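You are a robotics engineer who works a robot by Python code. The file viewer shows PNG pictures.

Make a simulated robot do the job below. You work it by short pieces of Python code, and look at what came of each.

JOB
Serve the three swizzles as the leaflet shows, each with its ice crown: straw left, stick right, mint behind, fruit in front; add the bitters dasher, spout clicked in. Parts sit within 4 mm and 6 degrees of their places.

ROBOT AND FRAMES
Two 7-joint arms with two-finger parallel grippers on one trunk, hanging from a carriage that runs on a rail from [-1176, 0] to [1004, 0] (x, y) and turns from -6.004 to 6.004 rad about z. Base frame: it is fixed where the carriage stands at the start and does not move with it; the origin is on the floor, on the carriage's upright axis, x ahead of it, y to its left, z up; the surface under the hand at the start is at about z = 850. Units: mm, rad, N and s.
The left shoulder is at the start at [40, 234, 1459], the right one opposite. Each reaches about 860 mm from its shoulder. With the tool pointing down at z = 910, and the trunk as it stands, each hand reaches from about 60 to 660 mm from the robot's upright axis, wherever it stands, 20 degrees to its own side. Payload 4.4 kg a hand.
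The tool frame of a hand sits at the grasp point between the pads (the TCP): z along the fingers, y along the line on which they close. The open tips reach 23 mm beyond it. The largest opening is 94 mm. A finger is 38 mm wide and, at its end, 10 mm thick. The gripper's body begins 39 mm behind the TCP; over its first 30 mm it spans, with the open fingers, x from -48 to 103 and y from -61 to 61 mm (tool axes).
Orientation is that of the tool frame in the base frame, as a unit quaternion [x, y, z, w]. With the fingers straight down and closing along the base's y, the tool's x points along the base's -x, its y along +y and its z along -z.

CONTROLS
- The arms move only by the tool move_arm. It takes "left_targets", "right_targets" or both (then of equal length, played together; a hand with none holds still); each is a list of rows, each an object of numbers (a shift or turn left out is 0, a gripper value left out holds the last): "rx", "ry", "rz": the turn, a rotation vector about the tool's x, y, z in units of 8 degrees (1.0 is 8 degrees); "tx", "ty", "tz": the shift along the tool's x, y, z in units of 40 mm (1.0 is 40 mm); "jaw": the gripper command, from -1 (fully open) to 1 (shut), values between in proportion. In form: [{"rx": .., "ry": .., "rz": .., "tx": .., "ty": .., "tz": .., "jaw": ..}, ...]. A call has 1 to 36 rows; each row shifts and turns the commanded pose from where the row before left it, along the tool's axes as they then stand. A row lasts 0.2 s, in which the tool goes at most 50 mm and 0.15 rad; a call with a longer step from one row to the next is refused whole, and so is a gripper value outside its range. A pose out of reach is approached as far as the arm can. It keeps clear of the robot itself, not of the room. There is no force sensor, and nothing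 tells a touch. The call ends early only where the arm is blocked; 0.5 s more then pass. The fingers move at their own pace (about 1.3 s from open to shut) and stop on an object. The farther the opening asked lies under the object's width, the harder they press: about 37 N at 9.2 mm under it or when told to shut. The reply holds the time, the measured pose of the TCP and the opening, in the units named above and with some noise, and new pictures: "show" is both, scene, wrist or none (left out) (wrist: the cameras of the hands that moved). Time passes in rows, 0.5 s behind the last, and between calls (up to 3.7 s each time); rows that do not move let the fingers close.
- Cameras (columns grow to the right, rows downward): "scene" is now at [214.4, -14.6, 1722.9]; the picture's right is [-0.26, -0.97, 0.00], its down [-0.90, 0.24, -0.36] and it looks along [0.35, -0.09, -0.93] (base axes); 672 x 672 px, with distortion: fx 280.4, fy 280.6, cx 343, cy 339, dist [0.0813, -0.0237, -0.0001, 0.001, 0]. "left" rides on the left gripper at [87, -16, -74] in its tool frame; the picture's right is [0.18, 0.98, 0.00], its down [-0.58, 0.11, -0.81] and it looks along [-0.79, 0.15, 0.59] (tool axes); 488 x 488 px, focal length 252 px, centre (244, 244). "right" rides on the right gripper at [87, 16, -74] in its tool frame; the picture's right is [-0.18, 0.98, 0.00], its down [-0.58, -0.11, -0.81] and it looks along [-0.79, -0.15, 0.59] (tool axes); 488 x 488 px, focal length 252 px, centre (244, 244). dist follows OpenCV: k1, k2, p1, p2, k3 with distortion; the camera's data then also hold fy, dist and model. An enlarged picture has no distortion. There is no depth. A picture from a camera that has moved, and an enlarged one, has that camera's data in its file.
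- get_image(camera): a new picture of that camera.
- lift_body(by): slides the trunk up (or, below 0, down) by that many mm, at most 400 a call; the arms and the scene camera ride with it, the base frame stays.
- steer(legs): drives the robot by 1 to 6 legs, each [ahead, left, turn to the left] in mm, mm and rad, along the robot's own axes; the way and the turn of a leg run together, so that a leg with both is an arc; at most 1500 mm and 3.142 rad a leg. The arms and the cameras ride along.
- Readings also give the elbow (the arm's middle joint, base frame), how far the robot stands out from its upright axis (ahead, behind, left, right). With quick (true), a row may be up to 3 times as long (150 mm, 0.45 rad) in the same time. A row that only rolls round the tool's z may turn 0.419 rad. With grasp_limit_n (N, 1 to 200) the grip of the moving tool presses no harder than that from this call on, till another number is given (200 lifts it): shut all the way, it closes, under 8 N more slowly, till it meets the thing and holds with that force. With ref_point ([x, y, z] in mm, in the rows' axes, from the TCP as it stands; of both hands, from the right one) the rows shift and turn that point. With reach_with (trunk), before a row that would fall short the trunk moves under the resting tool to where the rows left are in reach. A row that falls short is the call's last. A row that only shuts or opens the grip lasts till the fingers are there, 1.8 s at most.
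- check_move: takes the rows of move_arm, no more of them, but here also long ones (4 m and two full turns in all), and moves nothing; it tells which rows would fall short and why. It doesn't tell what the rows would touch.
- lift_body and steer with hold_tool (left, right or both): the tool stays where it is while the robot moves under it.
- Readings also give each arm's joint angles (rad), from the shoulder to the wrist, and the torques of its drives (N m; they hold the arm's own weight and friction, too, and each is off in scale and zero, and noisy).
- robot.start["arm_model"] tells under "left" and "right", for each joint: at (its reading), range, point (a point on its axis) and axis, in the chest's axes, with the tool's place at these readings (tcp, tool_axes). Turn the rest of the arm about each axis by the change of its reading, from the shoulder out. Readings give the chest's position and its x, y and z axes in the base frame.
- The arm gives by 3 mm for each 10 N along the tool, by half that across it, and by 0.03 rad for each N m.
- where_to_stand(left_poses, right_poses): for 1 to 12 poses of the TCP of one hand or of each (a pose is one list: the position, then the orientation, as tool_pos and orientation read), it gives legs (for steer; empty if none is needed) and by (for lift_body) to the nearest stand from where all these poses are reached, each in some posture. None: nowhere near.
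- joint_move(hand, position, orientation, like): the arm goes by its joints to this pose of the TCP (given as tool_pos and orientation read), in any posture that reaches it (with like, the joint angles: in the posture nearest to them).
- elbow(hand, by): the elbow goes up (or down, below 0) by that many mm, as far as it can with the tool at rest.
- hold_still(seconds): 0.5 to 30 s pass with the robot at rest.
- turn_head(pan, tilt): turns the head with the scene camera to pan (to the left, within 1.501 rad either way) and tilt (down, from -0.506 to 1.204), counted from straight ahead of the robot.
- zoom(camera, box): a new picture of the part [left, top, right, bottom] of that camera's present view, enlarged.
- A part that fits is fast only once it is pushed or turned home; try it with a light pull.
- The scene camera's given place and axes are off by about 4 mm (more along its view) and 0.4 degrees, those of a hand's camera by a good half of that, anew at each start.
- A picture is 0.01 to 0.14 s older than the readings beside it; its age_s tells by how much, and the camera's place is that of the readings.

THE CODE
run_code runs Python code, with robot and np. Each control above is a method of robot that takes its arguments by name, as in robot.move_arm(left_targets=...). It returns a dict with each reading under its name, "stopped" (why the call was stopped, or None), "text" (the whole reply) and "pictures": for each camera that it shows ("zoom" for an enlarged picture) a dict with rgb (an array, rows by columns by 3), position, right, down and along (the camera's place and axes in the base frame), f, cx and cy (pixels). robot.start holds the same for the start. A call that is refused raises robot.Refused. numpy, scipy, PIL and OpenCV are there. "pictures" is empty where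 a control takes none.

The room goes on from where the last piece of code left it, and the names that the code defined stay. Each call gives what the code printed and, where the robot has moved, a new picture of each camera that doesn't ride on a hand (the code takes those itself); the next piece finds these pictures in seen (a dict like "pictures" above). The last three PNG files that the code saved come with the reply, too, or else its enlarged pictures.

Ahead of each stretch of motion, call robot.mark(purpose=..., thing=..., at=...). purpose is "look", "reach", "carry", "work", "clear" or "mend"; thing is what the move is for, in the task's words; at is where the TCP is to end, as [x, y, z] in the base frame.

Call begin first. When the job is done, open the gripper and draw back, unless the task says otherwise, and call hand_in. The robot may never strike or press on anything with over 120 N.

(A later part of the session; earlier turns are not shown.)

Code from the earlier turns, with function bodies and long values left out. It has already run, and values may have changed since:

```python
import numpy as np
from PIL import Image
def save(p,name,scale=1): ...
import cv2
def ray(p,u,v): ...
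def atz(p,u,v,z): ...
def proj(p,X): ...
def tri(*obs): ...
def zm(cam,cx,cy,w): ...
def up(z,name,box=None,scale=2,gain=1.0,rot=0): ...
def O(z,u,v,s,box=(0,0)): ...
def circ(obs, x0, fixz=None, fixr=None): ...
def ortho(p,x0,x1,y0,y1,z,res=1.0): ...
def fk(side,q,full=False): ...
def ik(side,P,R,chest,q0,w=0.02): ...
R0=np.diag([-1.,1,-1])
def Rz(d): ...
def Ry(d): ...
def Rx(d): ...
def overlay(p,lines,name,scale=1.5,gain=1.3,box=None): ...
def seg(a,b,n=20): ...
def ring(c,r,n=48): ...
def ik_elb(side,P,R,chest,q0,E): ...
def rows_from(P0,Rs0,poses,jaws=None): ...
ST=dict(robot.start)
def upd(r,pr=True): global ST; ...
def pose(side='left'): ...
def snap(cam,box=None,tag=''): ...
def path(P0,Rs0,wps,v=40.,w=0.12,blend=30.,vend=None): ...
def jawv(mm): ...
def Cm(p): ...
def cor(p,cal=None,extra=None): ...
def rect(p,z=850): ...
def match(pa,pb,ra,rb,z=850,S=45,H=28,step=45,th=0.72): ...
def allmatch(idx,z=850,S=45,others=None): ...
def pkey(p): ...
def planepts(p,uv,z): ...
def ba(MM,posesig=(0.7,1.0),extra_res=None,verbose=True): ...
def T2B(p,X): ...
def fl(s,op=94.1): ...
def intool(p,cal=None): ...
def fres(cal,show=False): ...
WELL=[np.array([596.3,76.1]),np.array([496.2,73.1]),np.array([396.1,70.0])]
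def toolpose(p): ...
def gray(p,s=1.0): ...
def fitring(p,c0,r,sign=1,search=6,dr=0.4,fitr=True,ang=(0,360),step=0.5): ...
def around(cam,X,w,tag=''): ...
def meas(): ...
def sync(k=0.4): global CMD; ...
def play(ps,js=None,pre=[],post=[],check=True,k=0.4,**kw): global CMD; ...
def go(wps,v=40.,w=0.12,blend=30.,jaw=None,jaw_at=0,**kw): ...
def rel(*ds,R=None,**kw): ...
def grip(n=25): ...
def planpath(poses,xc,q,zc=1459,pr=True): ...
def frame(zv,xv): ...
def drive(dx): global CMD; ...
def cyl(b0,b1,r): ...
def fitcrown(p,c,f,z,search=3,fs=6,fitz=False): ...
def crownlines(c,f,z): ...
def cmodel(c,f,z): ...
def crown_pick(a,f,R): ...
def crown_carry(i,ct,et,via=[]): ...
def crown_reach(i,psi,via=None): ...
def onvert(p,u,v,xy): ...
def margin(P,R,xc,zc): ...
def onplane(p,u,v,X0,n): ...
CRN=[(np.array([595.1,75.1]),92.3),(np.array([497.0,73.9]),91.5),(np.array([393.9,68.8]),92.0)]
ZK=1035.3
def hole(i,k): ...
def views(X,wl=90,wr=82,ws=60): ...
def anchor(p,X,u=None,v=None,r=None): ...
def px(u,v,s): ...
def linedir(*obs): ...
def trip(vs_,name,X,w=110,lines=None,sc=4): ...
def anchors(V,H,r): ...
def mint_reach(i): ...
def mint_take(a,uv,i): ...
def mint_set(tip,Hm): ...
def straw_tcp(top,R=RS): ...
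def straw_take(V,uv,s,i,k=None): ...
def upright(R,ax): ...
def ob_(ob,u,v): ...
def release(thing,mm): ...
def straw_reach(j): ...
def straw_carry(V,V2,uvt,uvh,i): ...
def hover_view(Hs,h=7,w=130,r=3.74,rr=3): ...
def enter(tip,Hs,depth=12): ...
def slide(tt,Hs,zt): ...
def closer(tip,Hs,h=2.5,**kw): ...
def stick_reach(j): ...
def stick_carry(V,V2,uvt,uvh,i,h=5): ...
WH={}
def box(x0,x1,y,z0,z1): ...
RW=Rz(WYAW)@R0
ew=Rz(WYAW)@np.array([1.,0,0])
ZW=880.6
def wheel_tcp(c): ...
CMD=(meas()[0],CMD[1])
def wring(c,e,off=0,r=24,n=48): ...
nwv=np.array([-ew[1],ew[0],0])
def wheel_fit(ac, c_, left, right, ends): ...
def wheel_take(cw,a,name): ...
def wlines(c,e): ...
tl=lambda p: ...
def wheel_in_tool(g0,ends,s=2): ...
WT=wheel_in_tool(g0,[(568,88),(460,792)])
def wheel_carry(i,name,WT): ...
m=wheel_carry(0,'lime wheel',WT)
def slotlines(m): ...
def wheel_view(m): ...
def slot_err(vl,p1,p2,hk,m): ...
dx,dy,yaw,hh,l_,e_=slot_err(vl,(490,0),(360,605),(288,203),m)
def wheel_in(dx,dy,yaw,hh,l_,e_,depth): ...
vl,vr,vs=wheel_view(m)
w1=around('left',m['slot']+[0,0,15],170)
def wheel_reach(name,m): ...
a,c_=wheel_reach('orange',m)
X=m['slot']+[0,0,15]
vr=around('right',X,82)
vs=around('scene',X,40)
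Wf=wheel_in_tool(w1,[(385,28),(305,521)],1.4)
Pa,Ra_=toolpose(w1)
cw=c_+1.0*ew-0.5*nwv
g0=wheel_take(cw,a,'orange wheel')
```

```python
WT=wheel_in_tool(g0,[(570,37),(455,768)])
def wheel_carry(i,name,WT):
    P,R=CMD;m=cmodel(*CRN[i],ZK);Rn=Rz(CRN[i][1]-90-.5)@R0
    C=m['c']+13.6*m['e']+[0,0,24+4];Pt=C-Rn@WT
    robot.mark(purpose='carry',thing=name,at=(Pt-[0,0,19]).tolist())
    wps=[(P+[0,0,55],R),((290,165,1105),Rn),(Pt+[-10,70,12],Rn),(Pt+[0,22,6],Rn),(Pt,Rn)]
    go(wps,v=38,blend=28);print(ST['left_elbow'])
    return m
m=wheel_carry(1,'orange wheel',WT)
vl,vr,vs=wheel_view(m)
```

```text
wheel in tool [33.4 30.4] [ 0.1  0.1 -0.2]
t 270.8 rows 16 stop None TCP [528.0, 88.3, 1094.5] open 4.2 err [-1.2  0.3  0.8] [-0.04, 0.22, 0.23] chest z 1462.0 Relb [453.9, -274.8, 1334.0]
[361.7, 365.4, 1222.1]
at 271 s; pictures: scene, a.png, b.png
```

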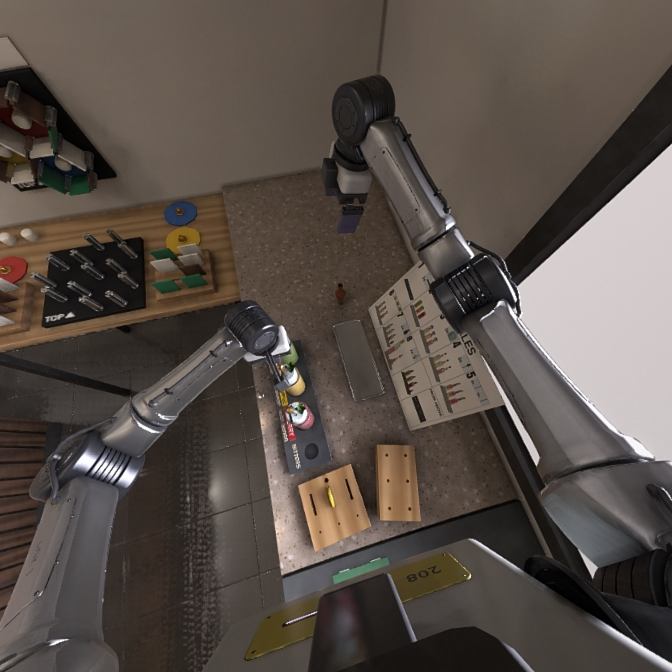

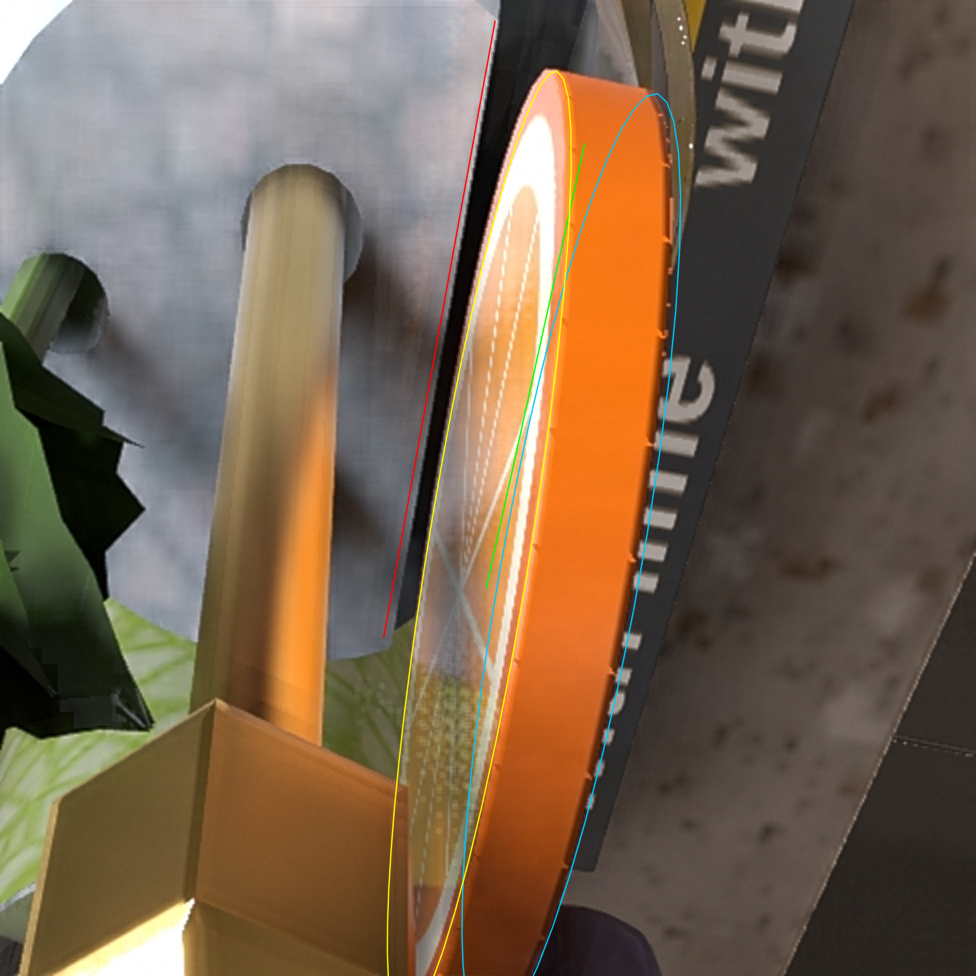

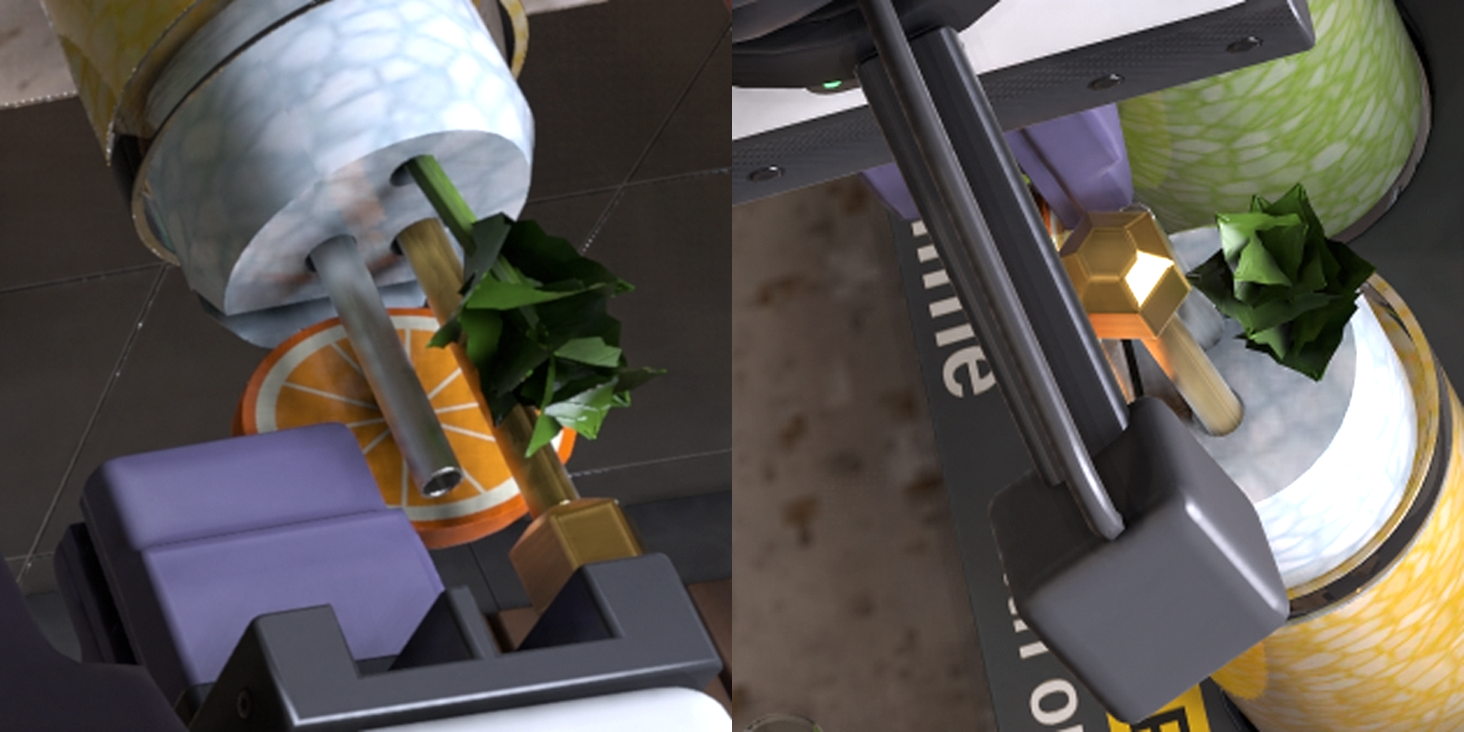

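```python
WT[1]=-0.25
dx,dy,yaw,hh,l_,e_=slot_err(vl,(498,25),(390,645),(302,225),m)
wheel_in(dx-0.8,dy,yaw,hh,l_,e_,14)
vl,vr,vs=wheel_view(m)
```

```text
across 0.15 along 0.13 yaw 0.77 height 4.7 tilt 0.01 K-edge 9.87
t 272.5 rows 7 stop None TCP [528.2, 88.6, 1075.1] open 4.2 err [-1.2  0.  -0.3] [-0.24, 0.16, -0.21] chest z 1462.0 Relb [453.9, -274.8, 1334.0]
at 273 s; pictures: scene, a.png, b.png
```

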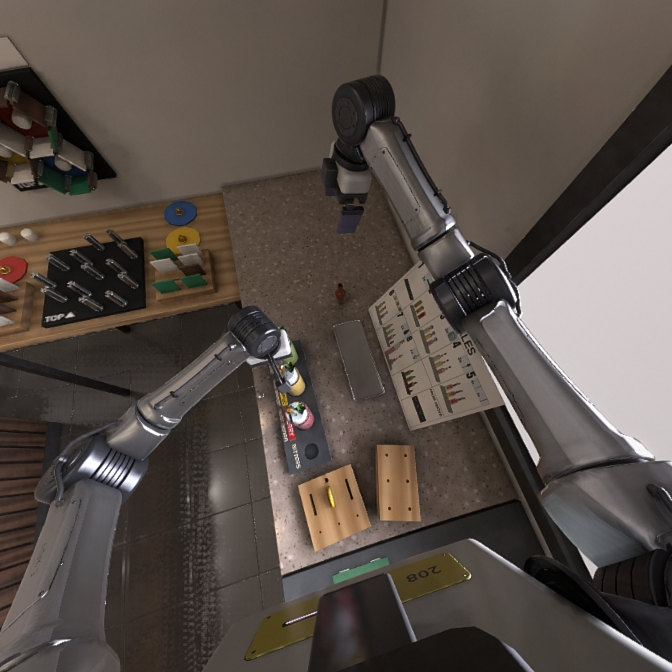

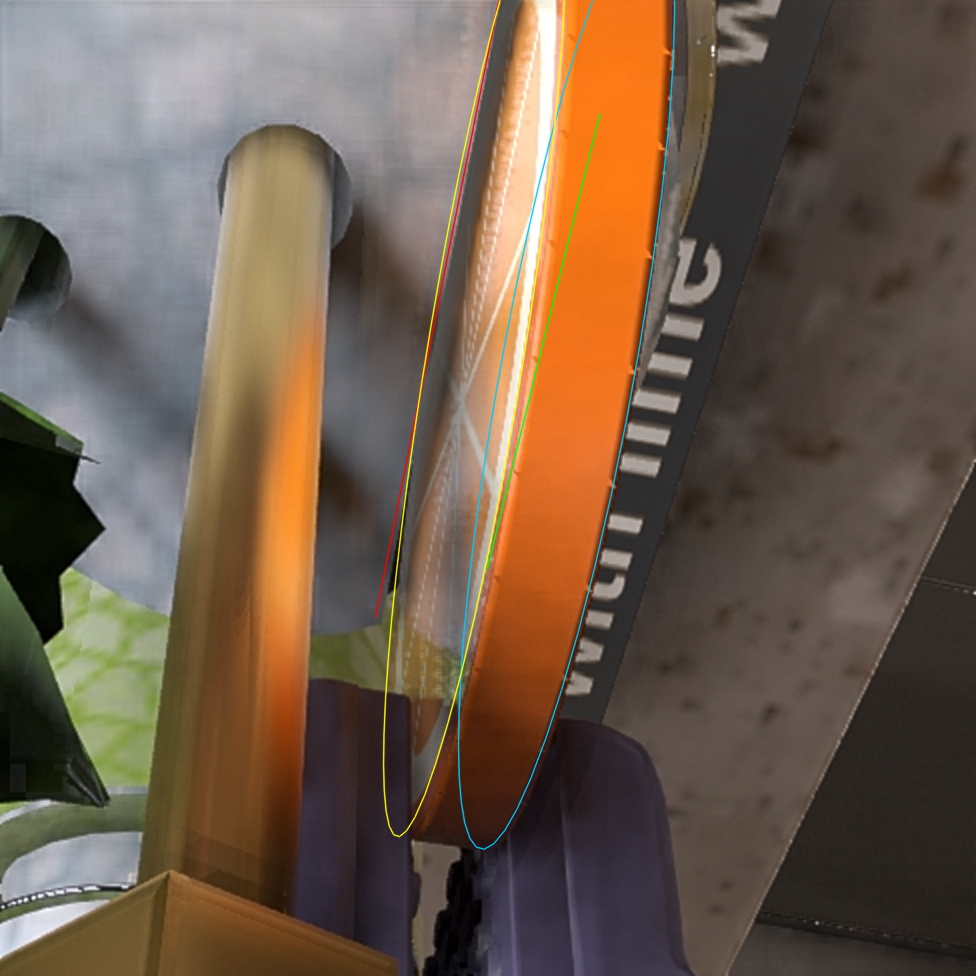

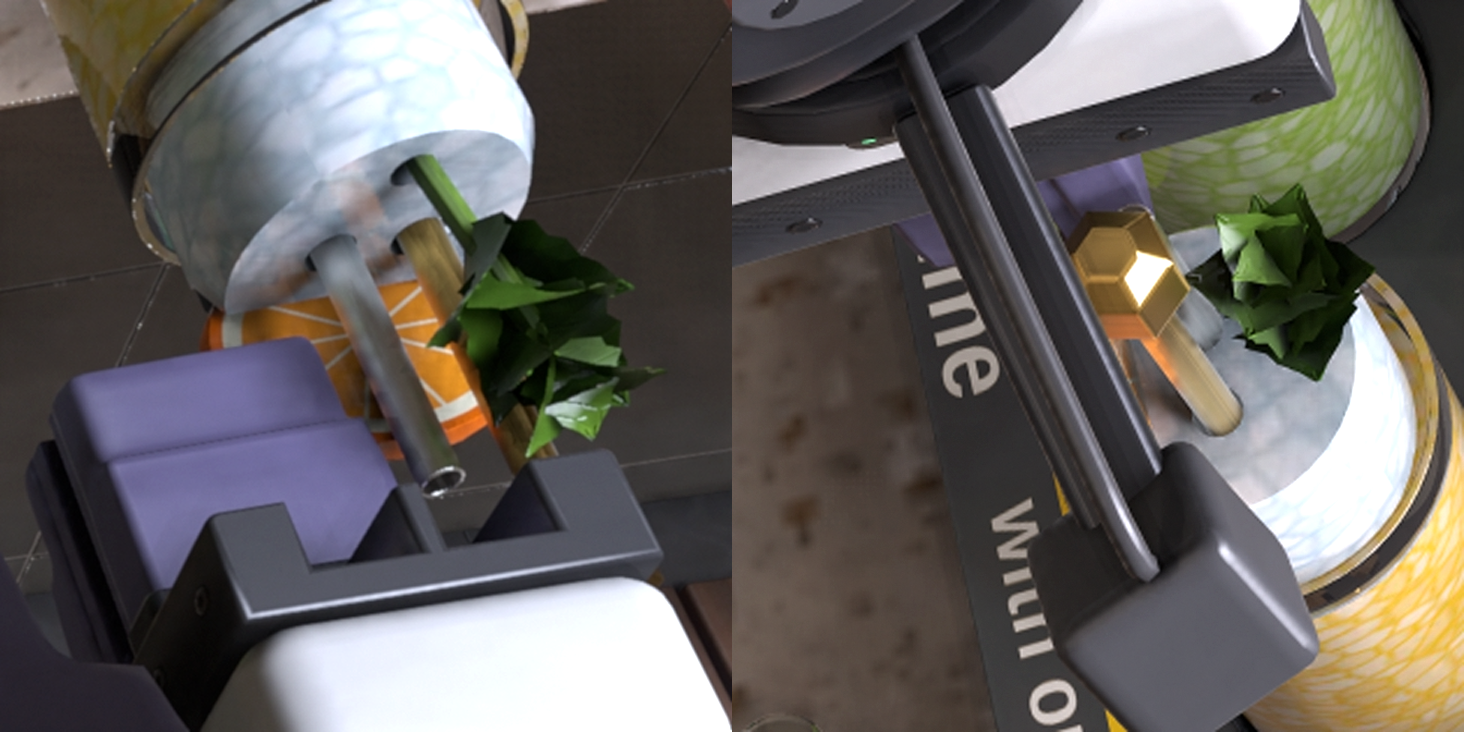

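```python
import inspect
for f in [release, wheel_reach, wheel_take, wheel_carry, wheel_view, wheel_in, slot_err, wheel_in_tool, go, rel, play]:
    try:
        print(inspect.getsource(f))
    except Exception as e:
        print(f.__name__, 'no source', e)
print(CMD, m['slot'])
release('orange wheel',12)
w1=around('left',m['slot']+[0,0,15],170)
up(w1,'a.png',2,1.0)
```

```text
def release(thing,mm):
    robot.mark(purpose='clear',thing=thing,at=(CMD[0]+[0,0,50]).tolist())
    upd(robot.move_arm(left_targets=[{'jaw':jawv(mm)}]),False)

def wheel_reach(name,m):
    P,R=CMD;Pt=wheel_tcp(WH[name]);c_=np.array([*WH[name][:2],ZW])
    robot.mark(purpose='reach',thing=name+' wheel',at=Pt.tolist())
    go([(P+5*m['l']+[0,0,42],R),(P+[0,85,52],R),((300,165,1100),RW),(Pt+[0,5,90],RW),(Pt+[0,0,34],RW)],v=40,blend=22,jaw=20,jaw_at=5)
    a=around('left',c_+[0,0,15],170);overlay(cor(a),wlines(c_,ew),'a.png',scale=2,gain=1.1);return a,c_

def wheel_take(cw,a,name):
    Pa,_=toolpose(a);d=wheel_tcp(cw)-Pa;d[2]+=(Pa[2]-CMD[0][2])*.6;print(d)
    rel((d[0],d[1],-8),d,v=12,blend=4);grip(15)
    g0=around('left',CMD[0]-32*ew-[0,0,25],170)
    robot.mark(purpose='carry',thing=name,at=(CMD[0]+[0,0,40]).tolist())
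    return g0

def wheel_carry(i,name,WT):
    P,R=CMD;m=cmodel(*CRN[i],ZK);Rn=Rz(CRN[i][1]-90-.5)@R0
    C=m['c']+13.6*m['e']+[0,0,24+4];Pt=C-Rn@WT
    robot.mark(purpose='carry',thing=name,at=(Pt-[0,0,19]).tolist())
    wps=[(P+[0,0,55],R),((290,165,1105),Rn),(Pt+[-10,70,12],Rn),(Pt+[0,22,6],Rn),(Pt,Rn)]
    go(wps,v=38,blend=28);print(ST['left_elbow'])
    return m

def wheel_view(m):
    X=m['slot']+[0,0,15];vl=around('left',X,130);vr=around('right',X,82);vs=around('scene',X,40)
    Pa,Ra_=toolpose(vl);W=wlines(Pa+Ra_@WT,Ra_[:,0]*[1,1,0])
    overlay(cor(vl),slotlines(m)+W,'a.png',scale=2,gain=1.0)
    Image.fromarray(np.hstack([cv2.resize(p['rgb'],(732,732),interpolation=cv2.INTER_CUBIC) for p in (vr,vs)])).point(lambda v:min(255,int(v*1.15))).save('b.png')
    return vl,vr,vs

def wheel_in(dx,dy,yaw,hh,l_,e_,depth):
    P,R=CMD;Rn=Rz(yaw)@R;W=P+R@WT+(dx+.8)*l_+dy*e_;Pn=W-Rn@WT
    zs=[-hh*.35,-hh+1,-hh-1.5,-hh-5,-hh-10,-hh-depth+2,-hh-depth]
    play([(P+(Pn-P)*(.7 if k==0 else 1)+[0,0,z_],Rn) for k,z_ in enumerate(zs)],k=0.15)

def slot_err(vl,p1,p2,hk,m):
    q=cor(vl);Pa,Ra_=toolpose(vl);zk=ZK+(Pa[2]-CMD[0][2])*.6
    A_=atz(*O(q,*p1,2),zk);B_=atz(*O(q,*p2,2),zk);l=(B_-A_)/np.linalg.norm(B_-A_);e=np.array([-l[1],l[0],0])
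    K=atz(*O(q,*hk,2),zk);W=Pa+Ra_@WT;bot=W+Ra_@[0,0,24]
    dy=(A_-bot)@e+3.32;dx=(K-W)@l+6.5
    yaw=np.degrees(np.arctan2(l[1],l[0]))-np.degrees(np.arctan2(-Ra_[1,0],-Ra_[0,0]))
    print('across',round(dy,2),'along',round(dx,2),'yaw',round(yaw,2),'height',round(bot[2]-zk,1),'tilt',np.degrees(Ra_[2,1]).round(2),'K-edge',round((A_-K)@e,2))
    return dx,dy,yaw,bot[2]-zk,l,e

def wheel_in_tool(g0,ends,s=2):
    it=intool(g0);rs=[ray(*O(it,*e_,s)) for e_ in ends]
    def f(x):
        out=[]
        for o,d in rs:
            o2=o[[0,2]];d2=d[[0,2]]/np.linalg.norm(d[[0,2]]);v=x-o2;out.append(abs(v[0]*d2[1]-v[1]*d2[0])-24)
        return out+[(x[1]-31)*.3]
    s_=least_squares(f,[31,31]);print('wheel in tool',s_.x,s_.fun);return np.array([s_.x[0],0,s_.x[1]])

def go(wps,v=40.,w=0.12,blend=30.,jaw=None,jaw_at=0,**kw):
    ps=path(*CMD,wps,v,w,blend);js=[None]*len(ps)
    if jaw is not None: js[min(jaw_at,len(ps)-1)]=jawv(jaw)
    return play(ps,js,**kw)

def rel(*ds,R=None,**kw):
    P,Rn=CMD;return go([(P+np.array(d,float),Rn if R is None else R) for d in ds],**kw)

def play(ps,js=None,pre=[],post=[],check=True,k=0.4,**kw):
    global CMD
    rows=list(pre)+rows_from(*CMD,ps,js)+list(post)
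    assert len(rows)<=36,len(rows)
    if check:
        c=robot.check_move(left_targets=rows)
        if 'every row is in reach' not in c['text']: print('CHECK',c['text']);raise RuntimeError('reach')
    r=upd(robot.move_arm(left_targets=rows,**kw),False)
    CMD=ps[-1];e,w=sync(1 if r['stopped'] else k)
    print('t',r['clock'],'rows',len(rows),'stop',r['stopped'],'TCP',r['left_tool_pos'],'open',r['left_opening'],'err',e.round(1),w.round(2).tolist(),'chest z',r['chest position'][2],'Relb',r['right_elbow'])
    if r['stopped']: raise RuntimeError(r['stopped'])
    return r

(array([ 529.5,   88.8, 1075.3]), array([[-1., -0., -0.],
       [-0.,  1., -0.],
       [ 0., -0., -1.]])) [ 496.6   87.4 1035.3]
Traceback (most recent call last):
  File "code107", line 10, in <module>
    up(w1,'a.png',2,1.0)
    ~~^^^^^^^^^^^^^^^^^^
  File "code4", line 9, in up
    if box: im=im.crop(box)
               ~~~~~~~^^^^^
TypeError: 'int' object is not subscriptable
at 273 s; pictures: scene, 805_zoom.png
```

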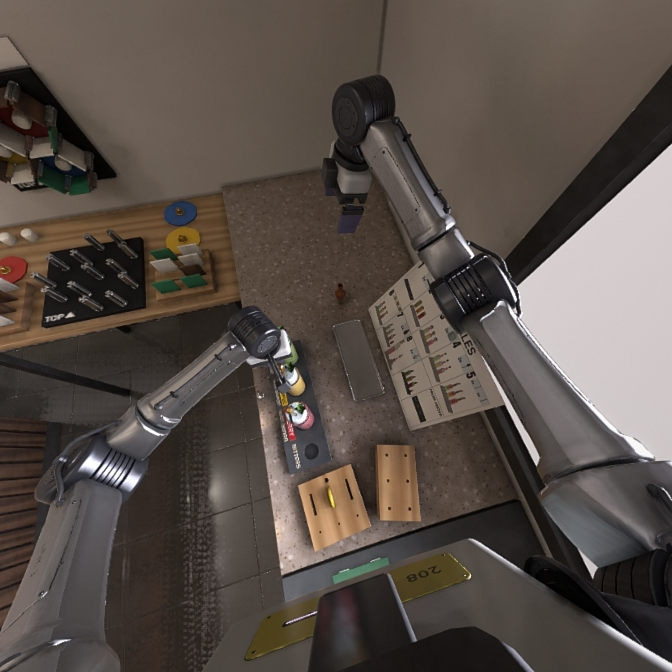

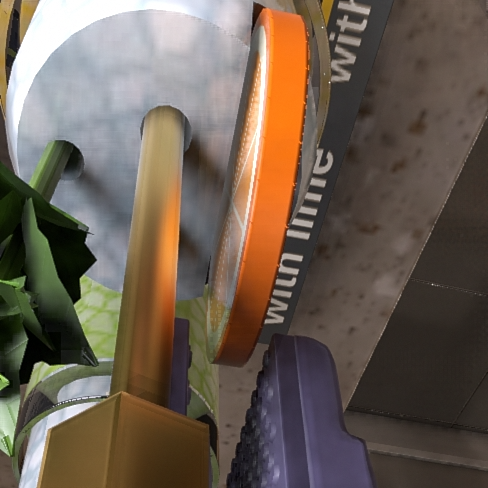

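```python
vr=around('right',m['slot']+[0,0,15],110)
C=m['c']+13.6*m['e']+[0,0,5.2]
overlay(cor(vr),wlines(C,m['l']),'a.png',scale=2,gain=1.1)
print(WH, CRN, WELL)
```

```text
{'orange': array([180.6,  89. , 876.1]), 'lemon': array([184.7,  39.3, 876.1]), 'lime': array([188.9, -10.6, 876.1])} [(array([595.1,  75.1]), 92.3), (array([497. ,  73.9]), 91.5), (array([393.9,  68.8]), 92.0)] [array([596.3,  76.1]), array([496.2,  73.1]), array([396.1,  70. ])]
at 273 s; pictures: a.png
```

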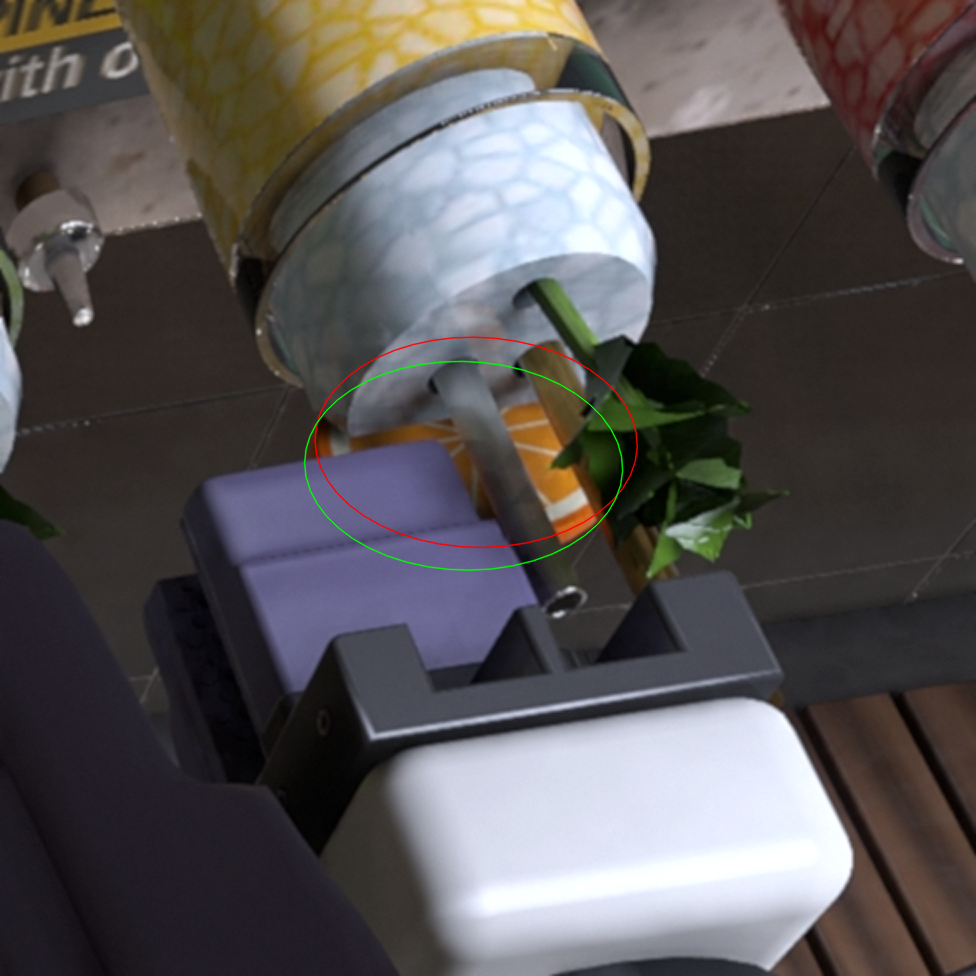

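```python
def wheel_reach(name,m):
    P,R=CMD;Pt=wheel_tcp(WH[name]);c_=np.array([*WH[name][:2],ZW])
    robot.mark(purpose='reach',thing=name+' wheel',at=Pt.tolist())
    go([(P+1.5*m['l']+[0,0,42],R),(P+[0,85,52],R),((300,165,1100),RW),(Pt+[0,5,90],RW),(Pt+[0,0,34],RW)],v=40,blend=22,jaw=20,jaw_at=5)
    a=around('left',c_+[0,0,15],170);overlay(cor(a),wlines(c_,ew),'a.png',scale=2,gain=1.1);return a,c_
a,c_=wheel_reach('lemon',m)
print(c_,ew,nwv)
```

```text
t 277.2 rows 17 stop None TCP [216.8, 42.7, 944.0] open 20.0 err [-0.1  0.9 -1.5] [-0.0, 0.13, -0.27] chest z 1459.7 Relb [453.9, -274.8, 1334.0]
[184.7  39.3 880.6] [1.  0.1 0. ] [-0.1  1.   0. ]
at 277 s; pictures: scene, a.png
```

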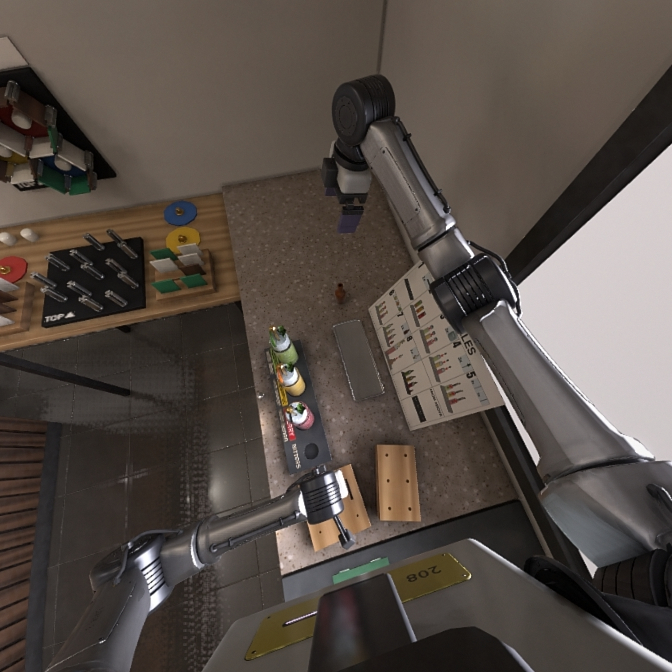

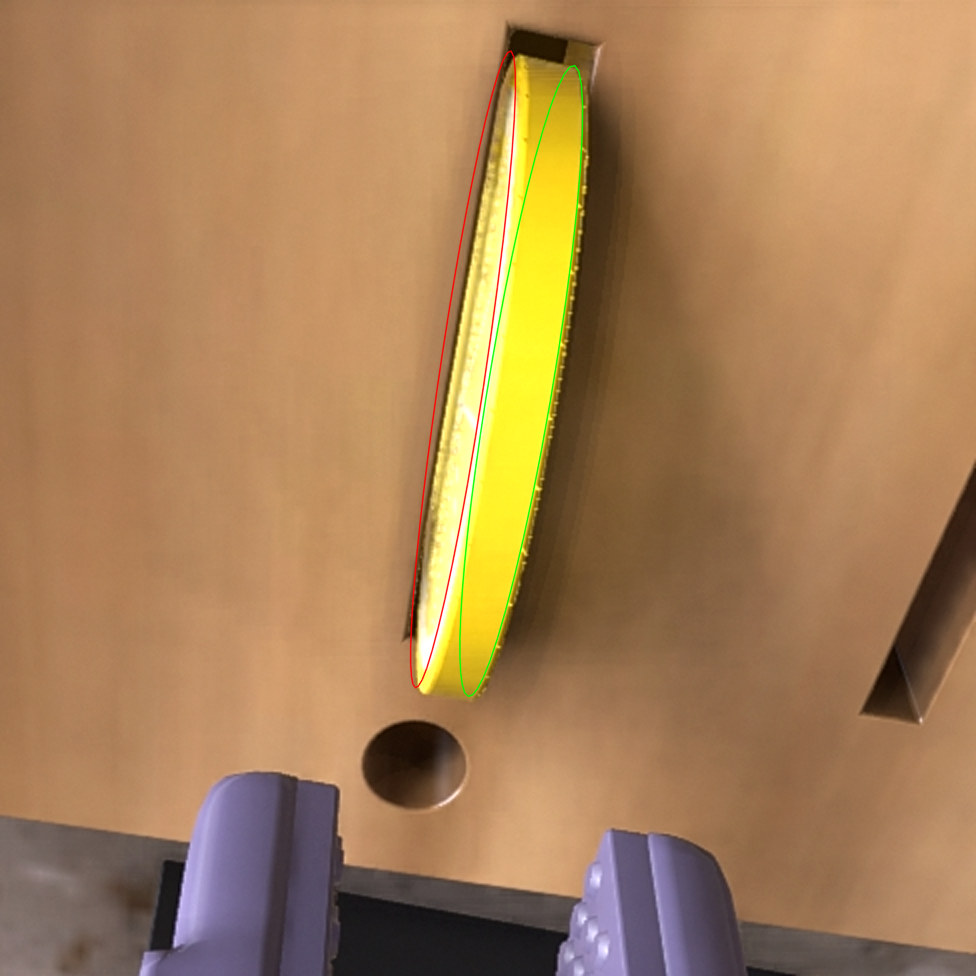

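```python
cw=c_+0.2*ew+0.5*nwv
g0=wheel_take(cw,a,'lemon wheel')
overlay(intool(g0),wlines(np.array([31.5,0,31]),np.array([1.,0,0])),'a.png',scale=2,gain=1.1)
```

```text
[  0.5  -0.5 -33.1]
t 278.4 rows 5 stop None TCP [216.4, 41.2, 911.2] open 20.0 err [-0.4 -0.8 -0.7] [-0.07, 0.0, -0.22] chest z 1459.7 Relb [453.9, -274.8, 1334.0]
grip: opening 4.0
at 280 s; pictures: scene, a.png
```

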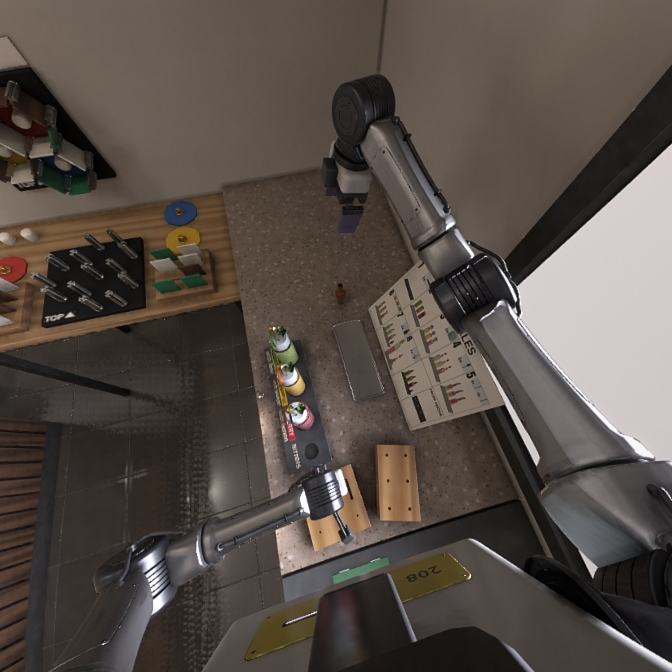

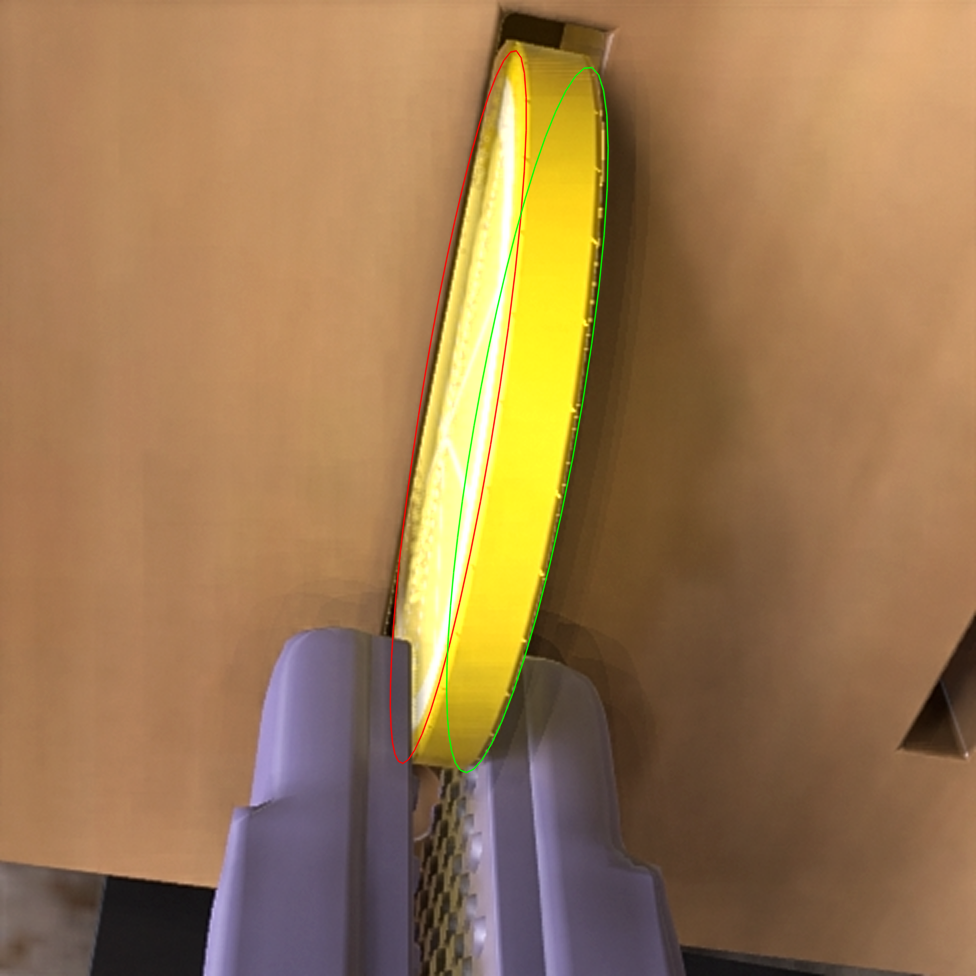

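```python
WT=wheel_in_tool(g0,[(552,47),(437,766)])
m=wheel_carry(2,'lemon wheel',WT)
vl,vr,vs=wheel_view(m)
```

```text
wheel in tool [32.1 30.6] [ 0.1  0.1 -0.1]
t 283.0 rows 14 stop None TCP [425.2, 83.6, 1093.2] open 4.0 err [ 0.2  0.6 -0.2] [0.2, -0.08, 0.08] chest z 1460.5 Relb [451.9, -276.1, 1331.3]
[323.6, 389.5, 1201.6]
at 283 s; pictures: scene, a.png, b.png
```

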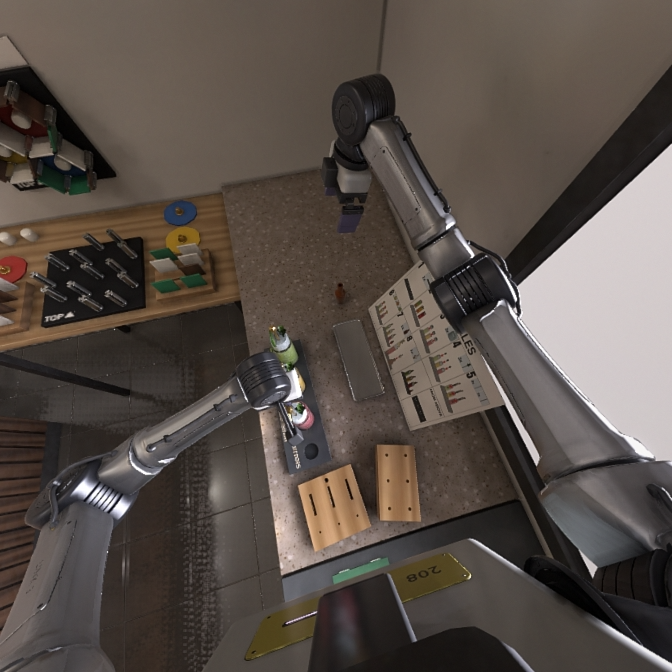

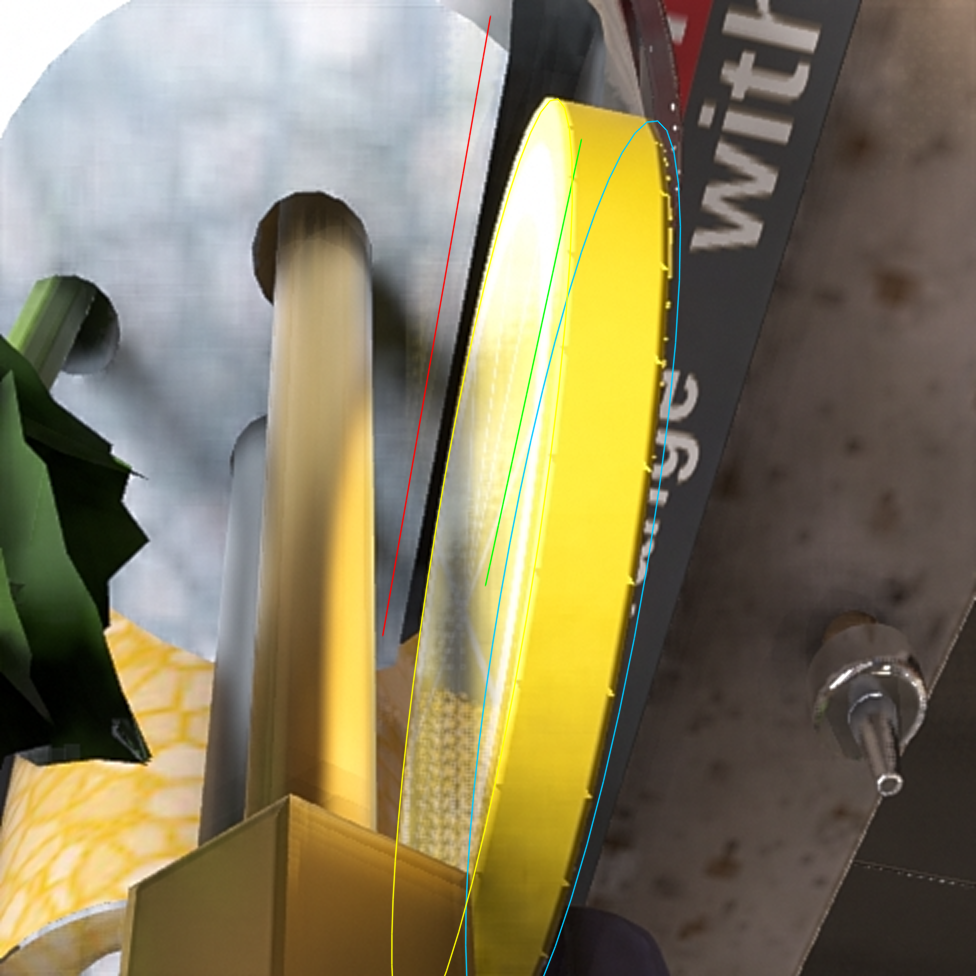

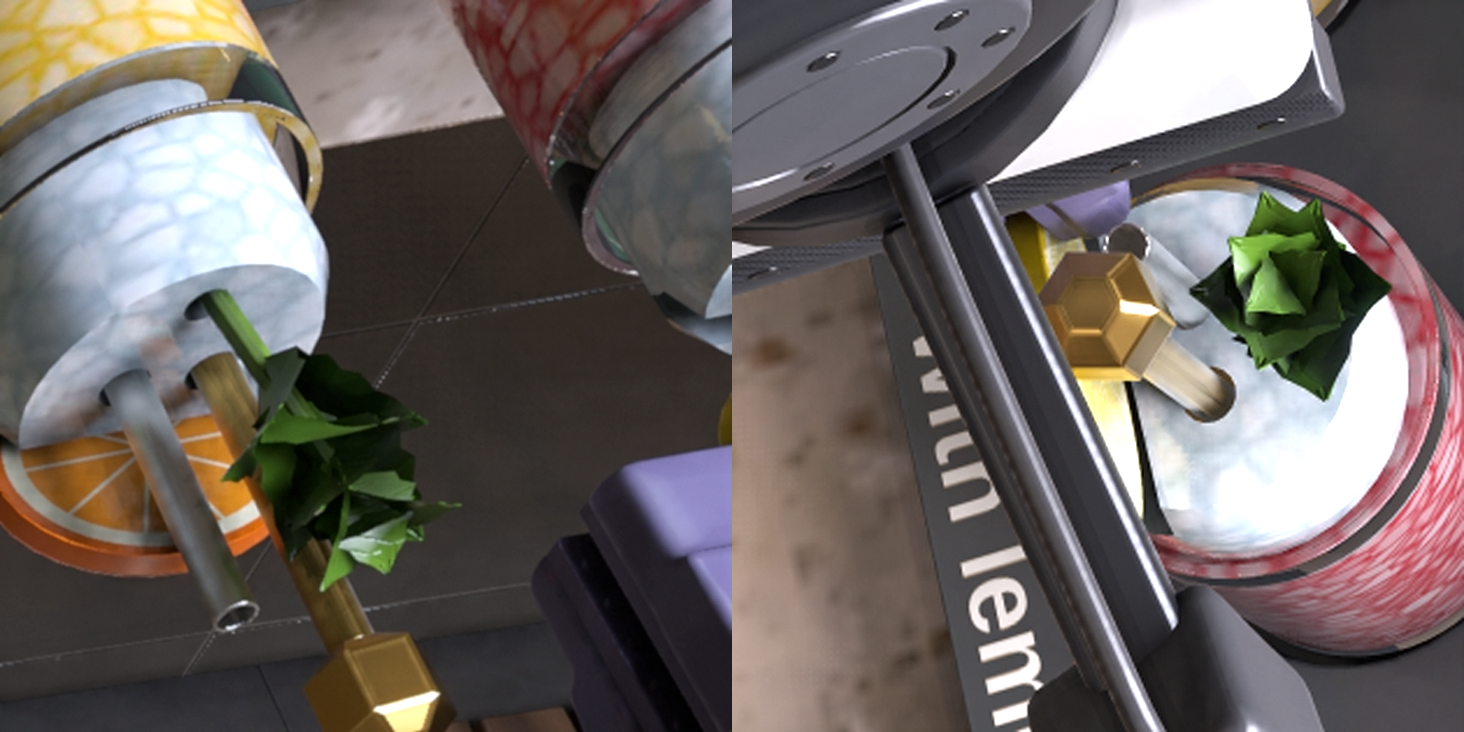

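```python
dx,dy,yaw,hh,l_,e_=slot_err(vl,(507,55),(400,642),(312,250),m)
assert abs(dx)<3 and abs(dy)<2.5 and abs(yaw)<2
wheel_in(dx-0.8,dy,yaw,hh,l_,e_,14)
w0=around('left',m['slot']+[0,0,15],170);up(w0,'a.png',scale=2)
```

```text
across 0.14 along 0.32 yaw 0.42 height 4.0 tilt 0.24 K-edge 9.81
t 284.7 rows 7 stop None TCP [424.8, 85.1, 1076.4] open 4.0 err [-0.9  0.5  0.5] [0.09, -0.07, 0.15] chest z 1460.5 Relb [451.9, -276.1, 1331.3]
at 285 s; pictures: scene, a.png
```

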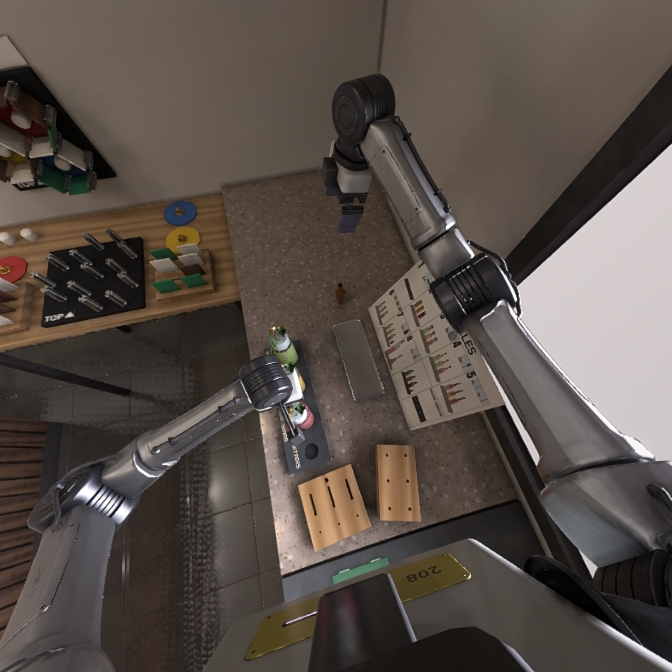

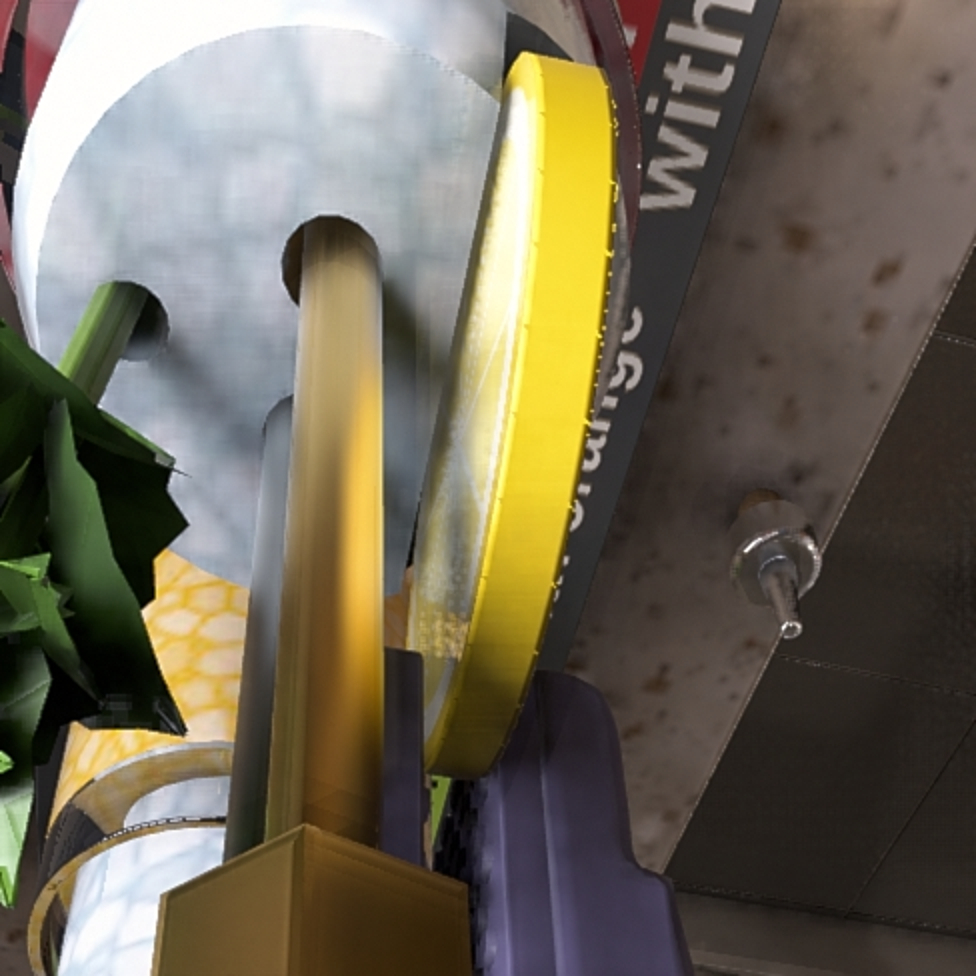

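```python
release('lemon wheel',12)
w1=around('left',m['slot']+[0,0,15],170)
C=m['c']+13.6*m['e']+[0,0,5.2]
overlay(cor(w1),wlines(C,m['l']),'a.png',scale=1.6,gain=1.0)
SP=np.array([498.4,179.1,873.])
sp_l=around('left',SP,50);sp_r=around('right',SP,50);sp_s=around('scene',SP,40)
Image.fromarray(np.hstack([cv2.resize(p['rgb'],(640,640),interpolation=cv2.INTER_CUBIC) for p in (sp_l,sp_r,sp_s)])).point(lambda v:min(255,int(v*1.2))).save('b.png')
lf=snap('scene',[365.,255.,505.,435.]);up(lf,'c.png',scale=2,gain=1.2,rot=100)
```

```text
at 286 s; pictures: scene, a.png, b.png, c.png
```

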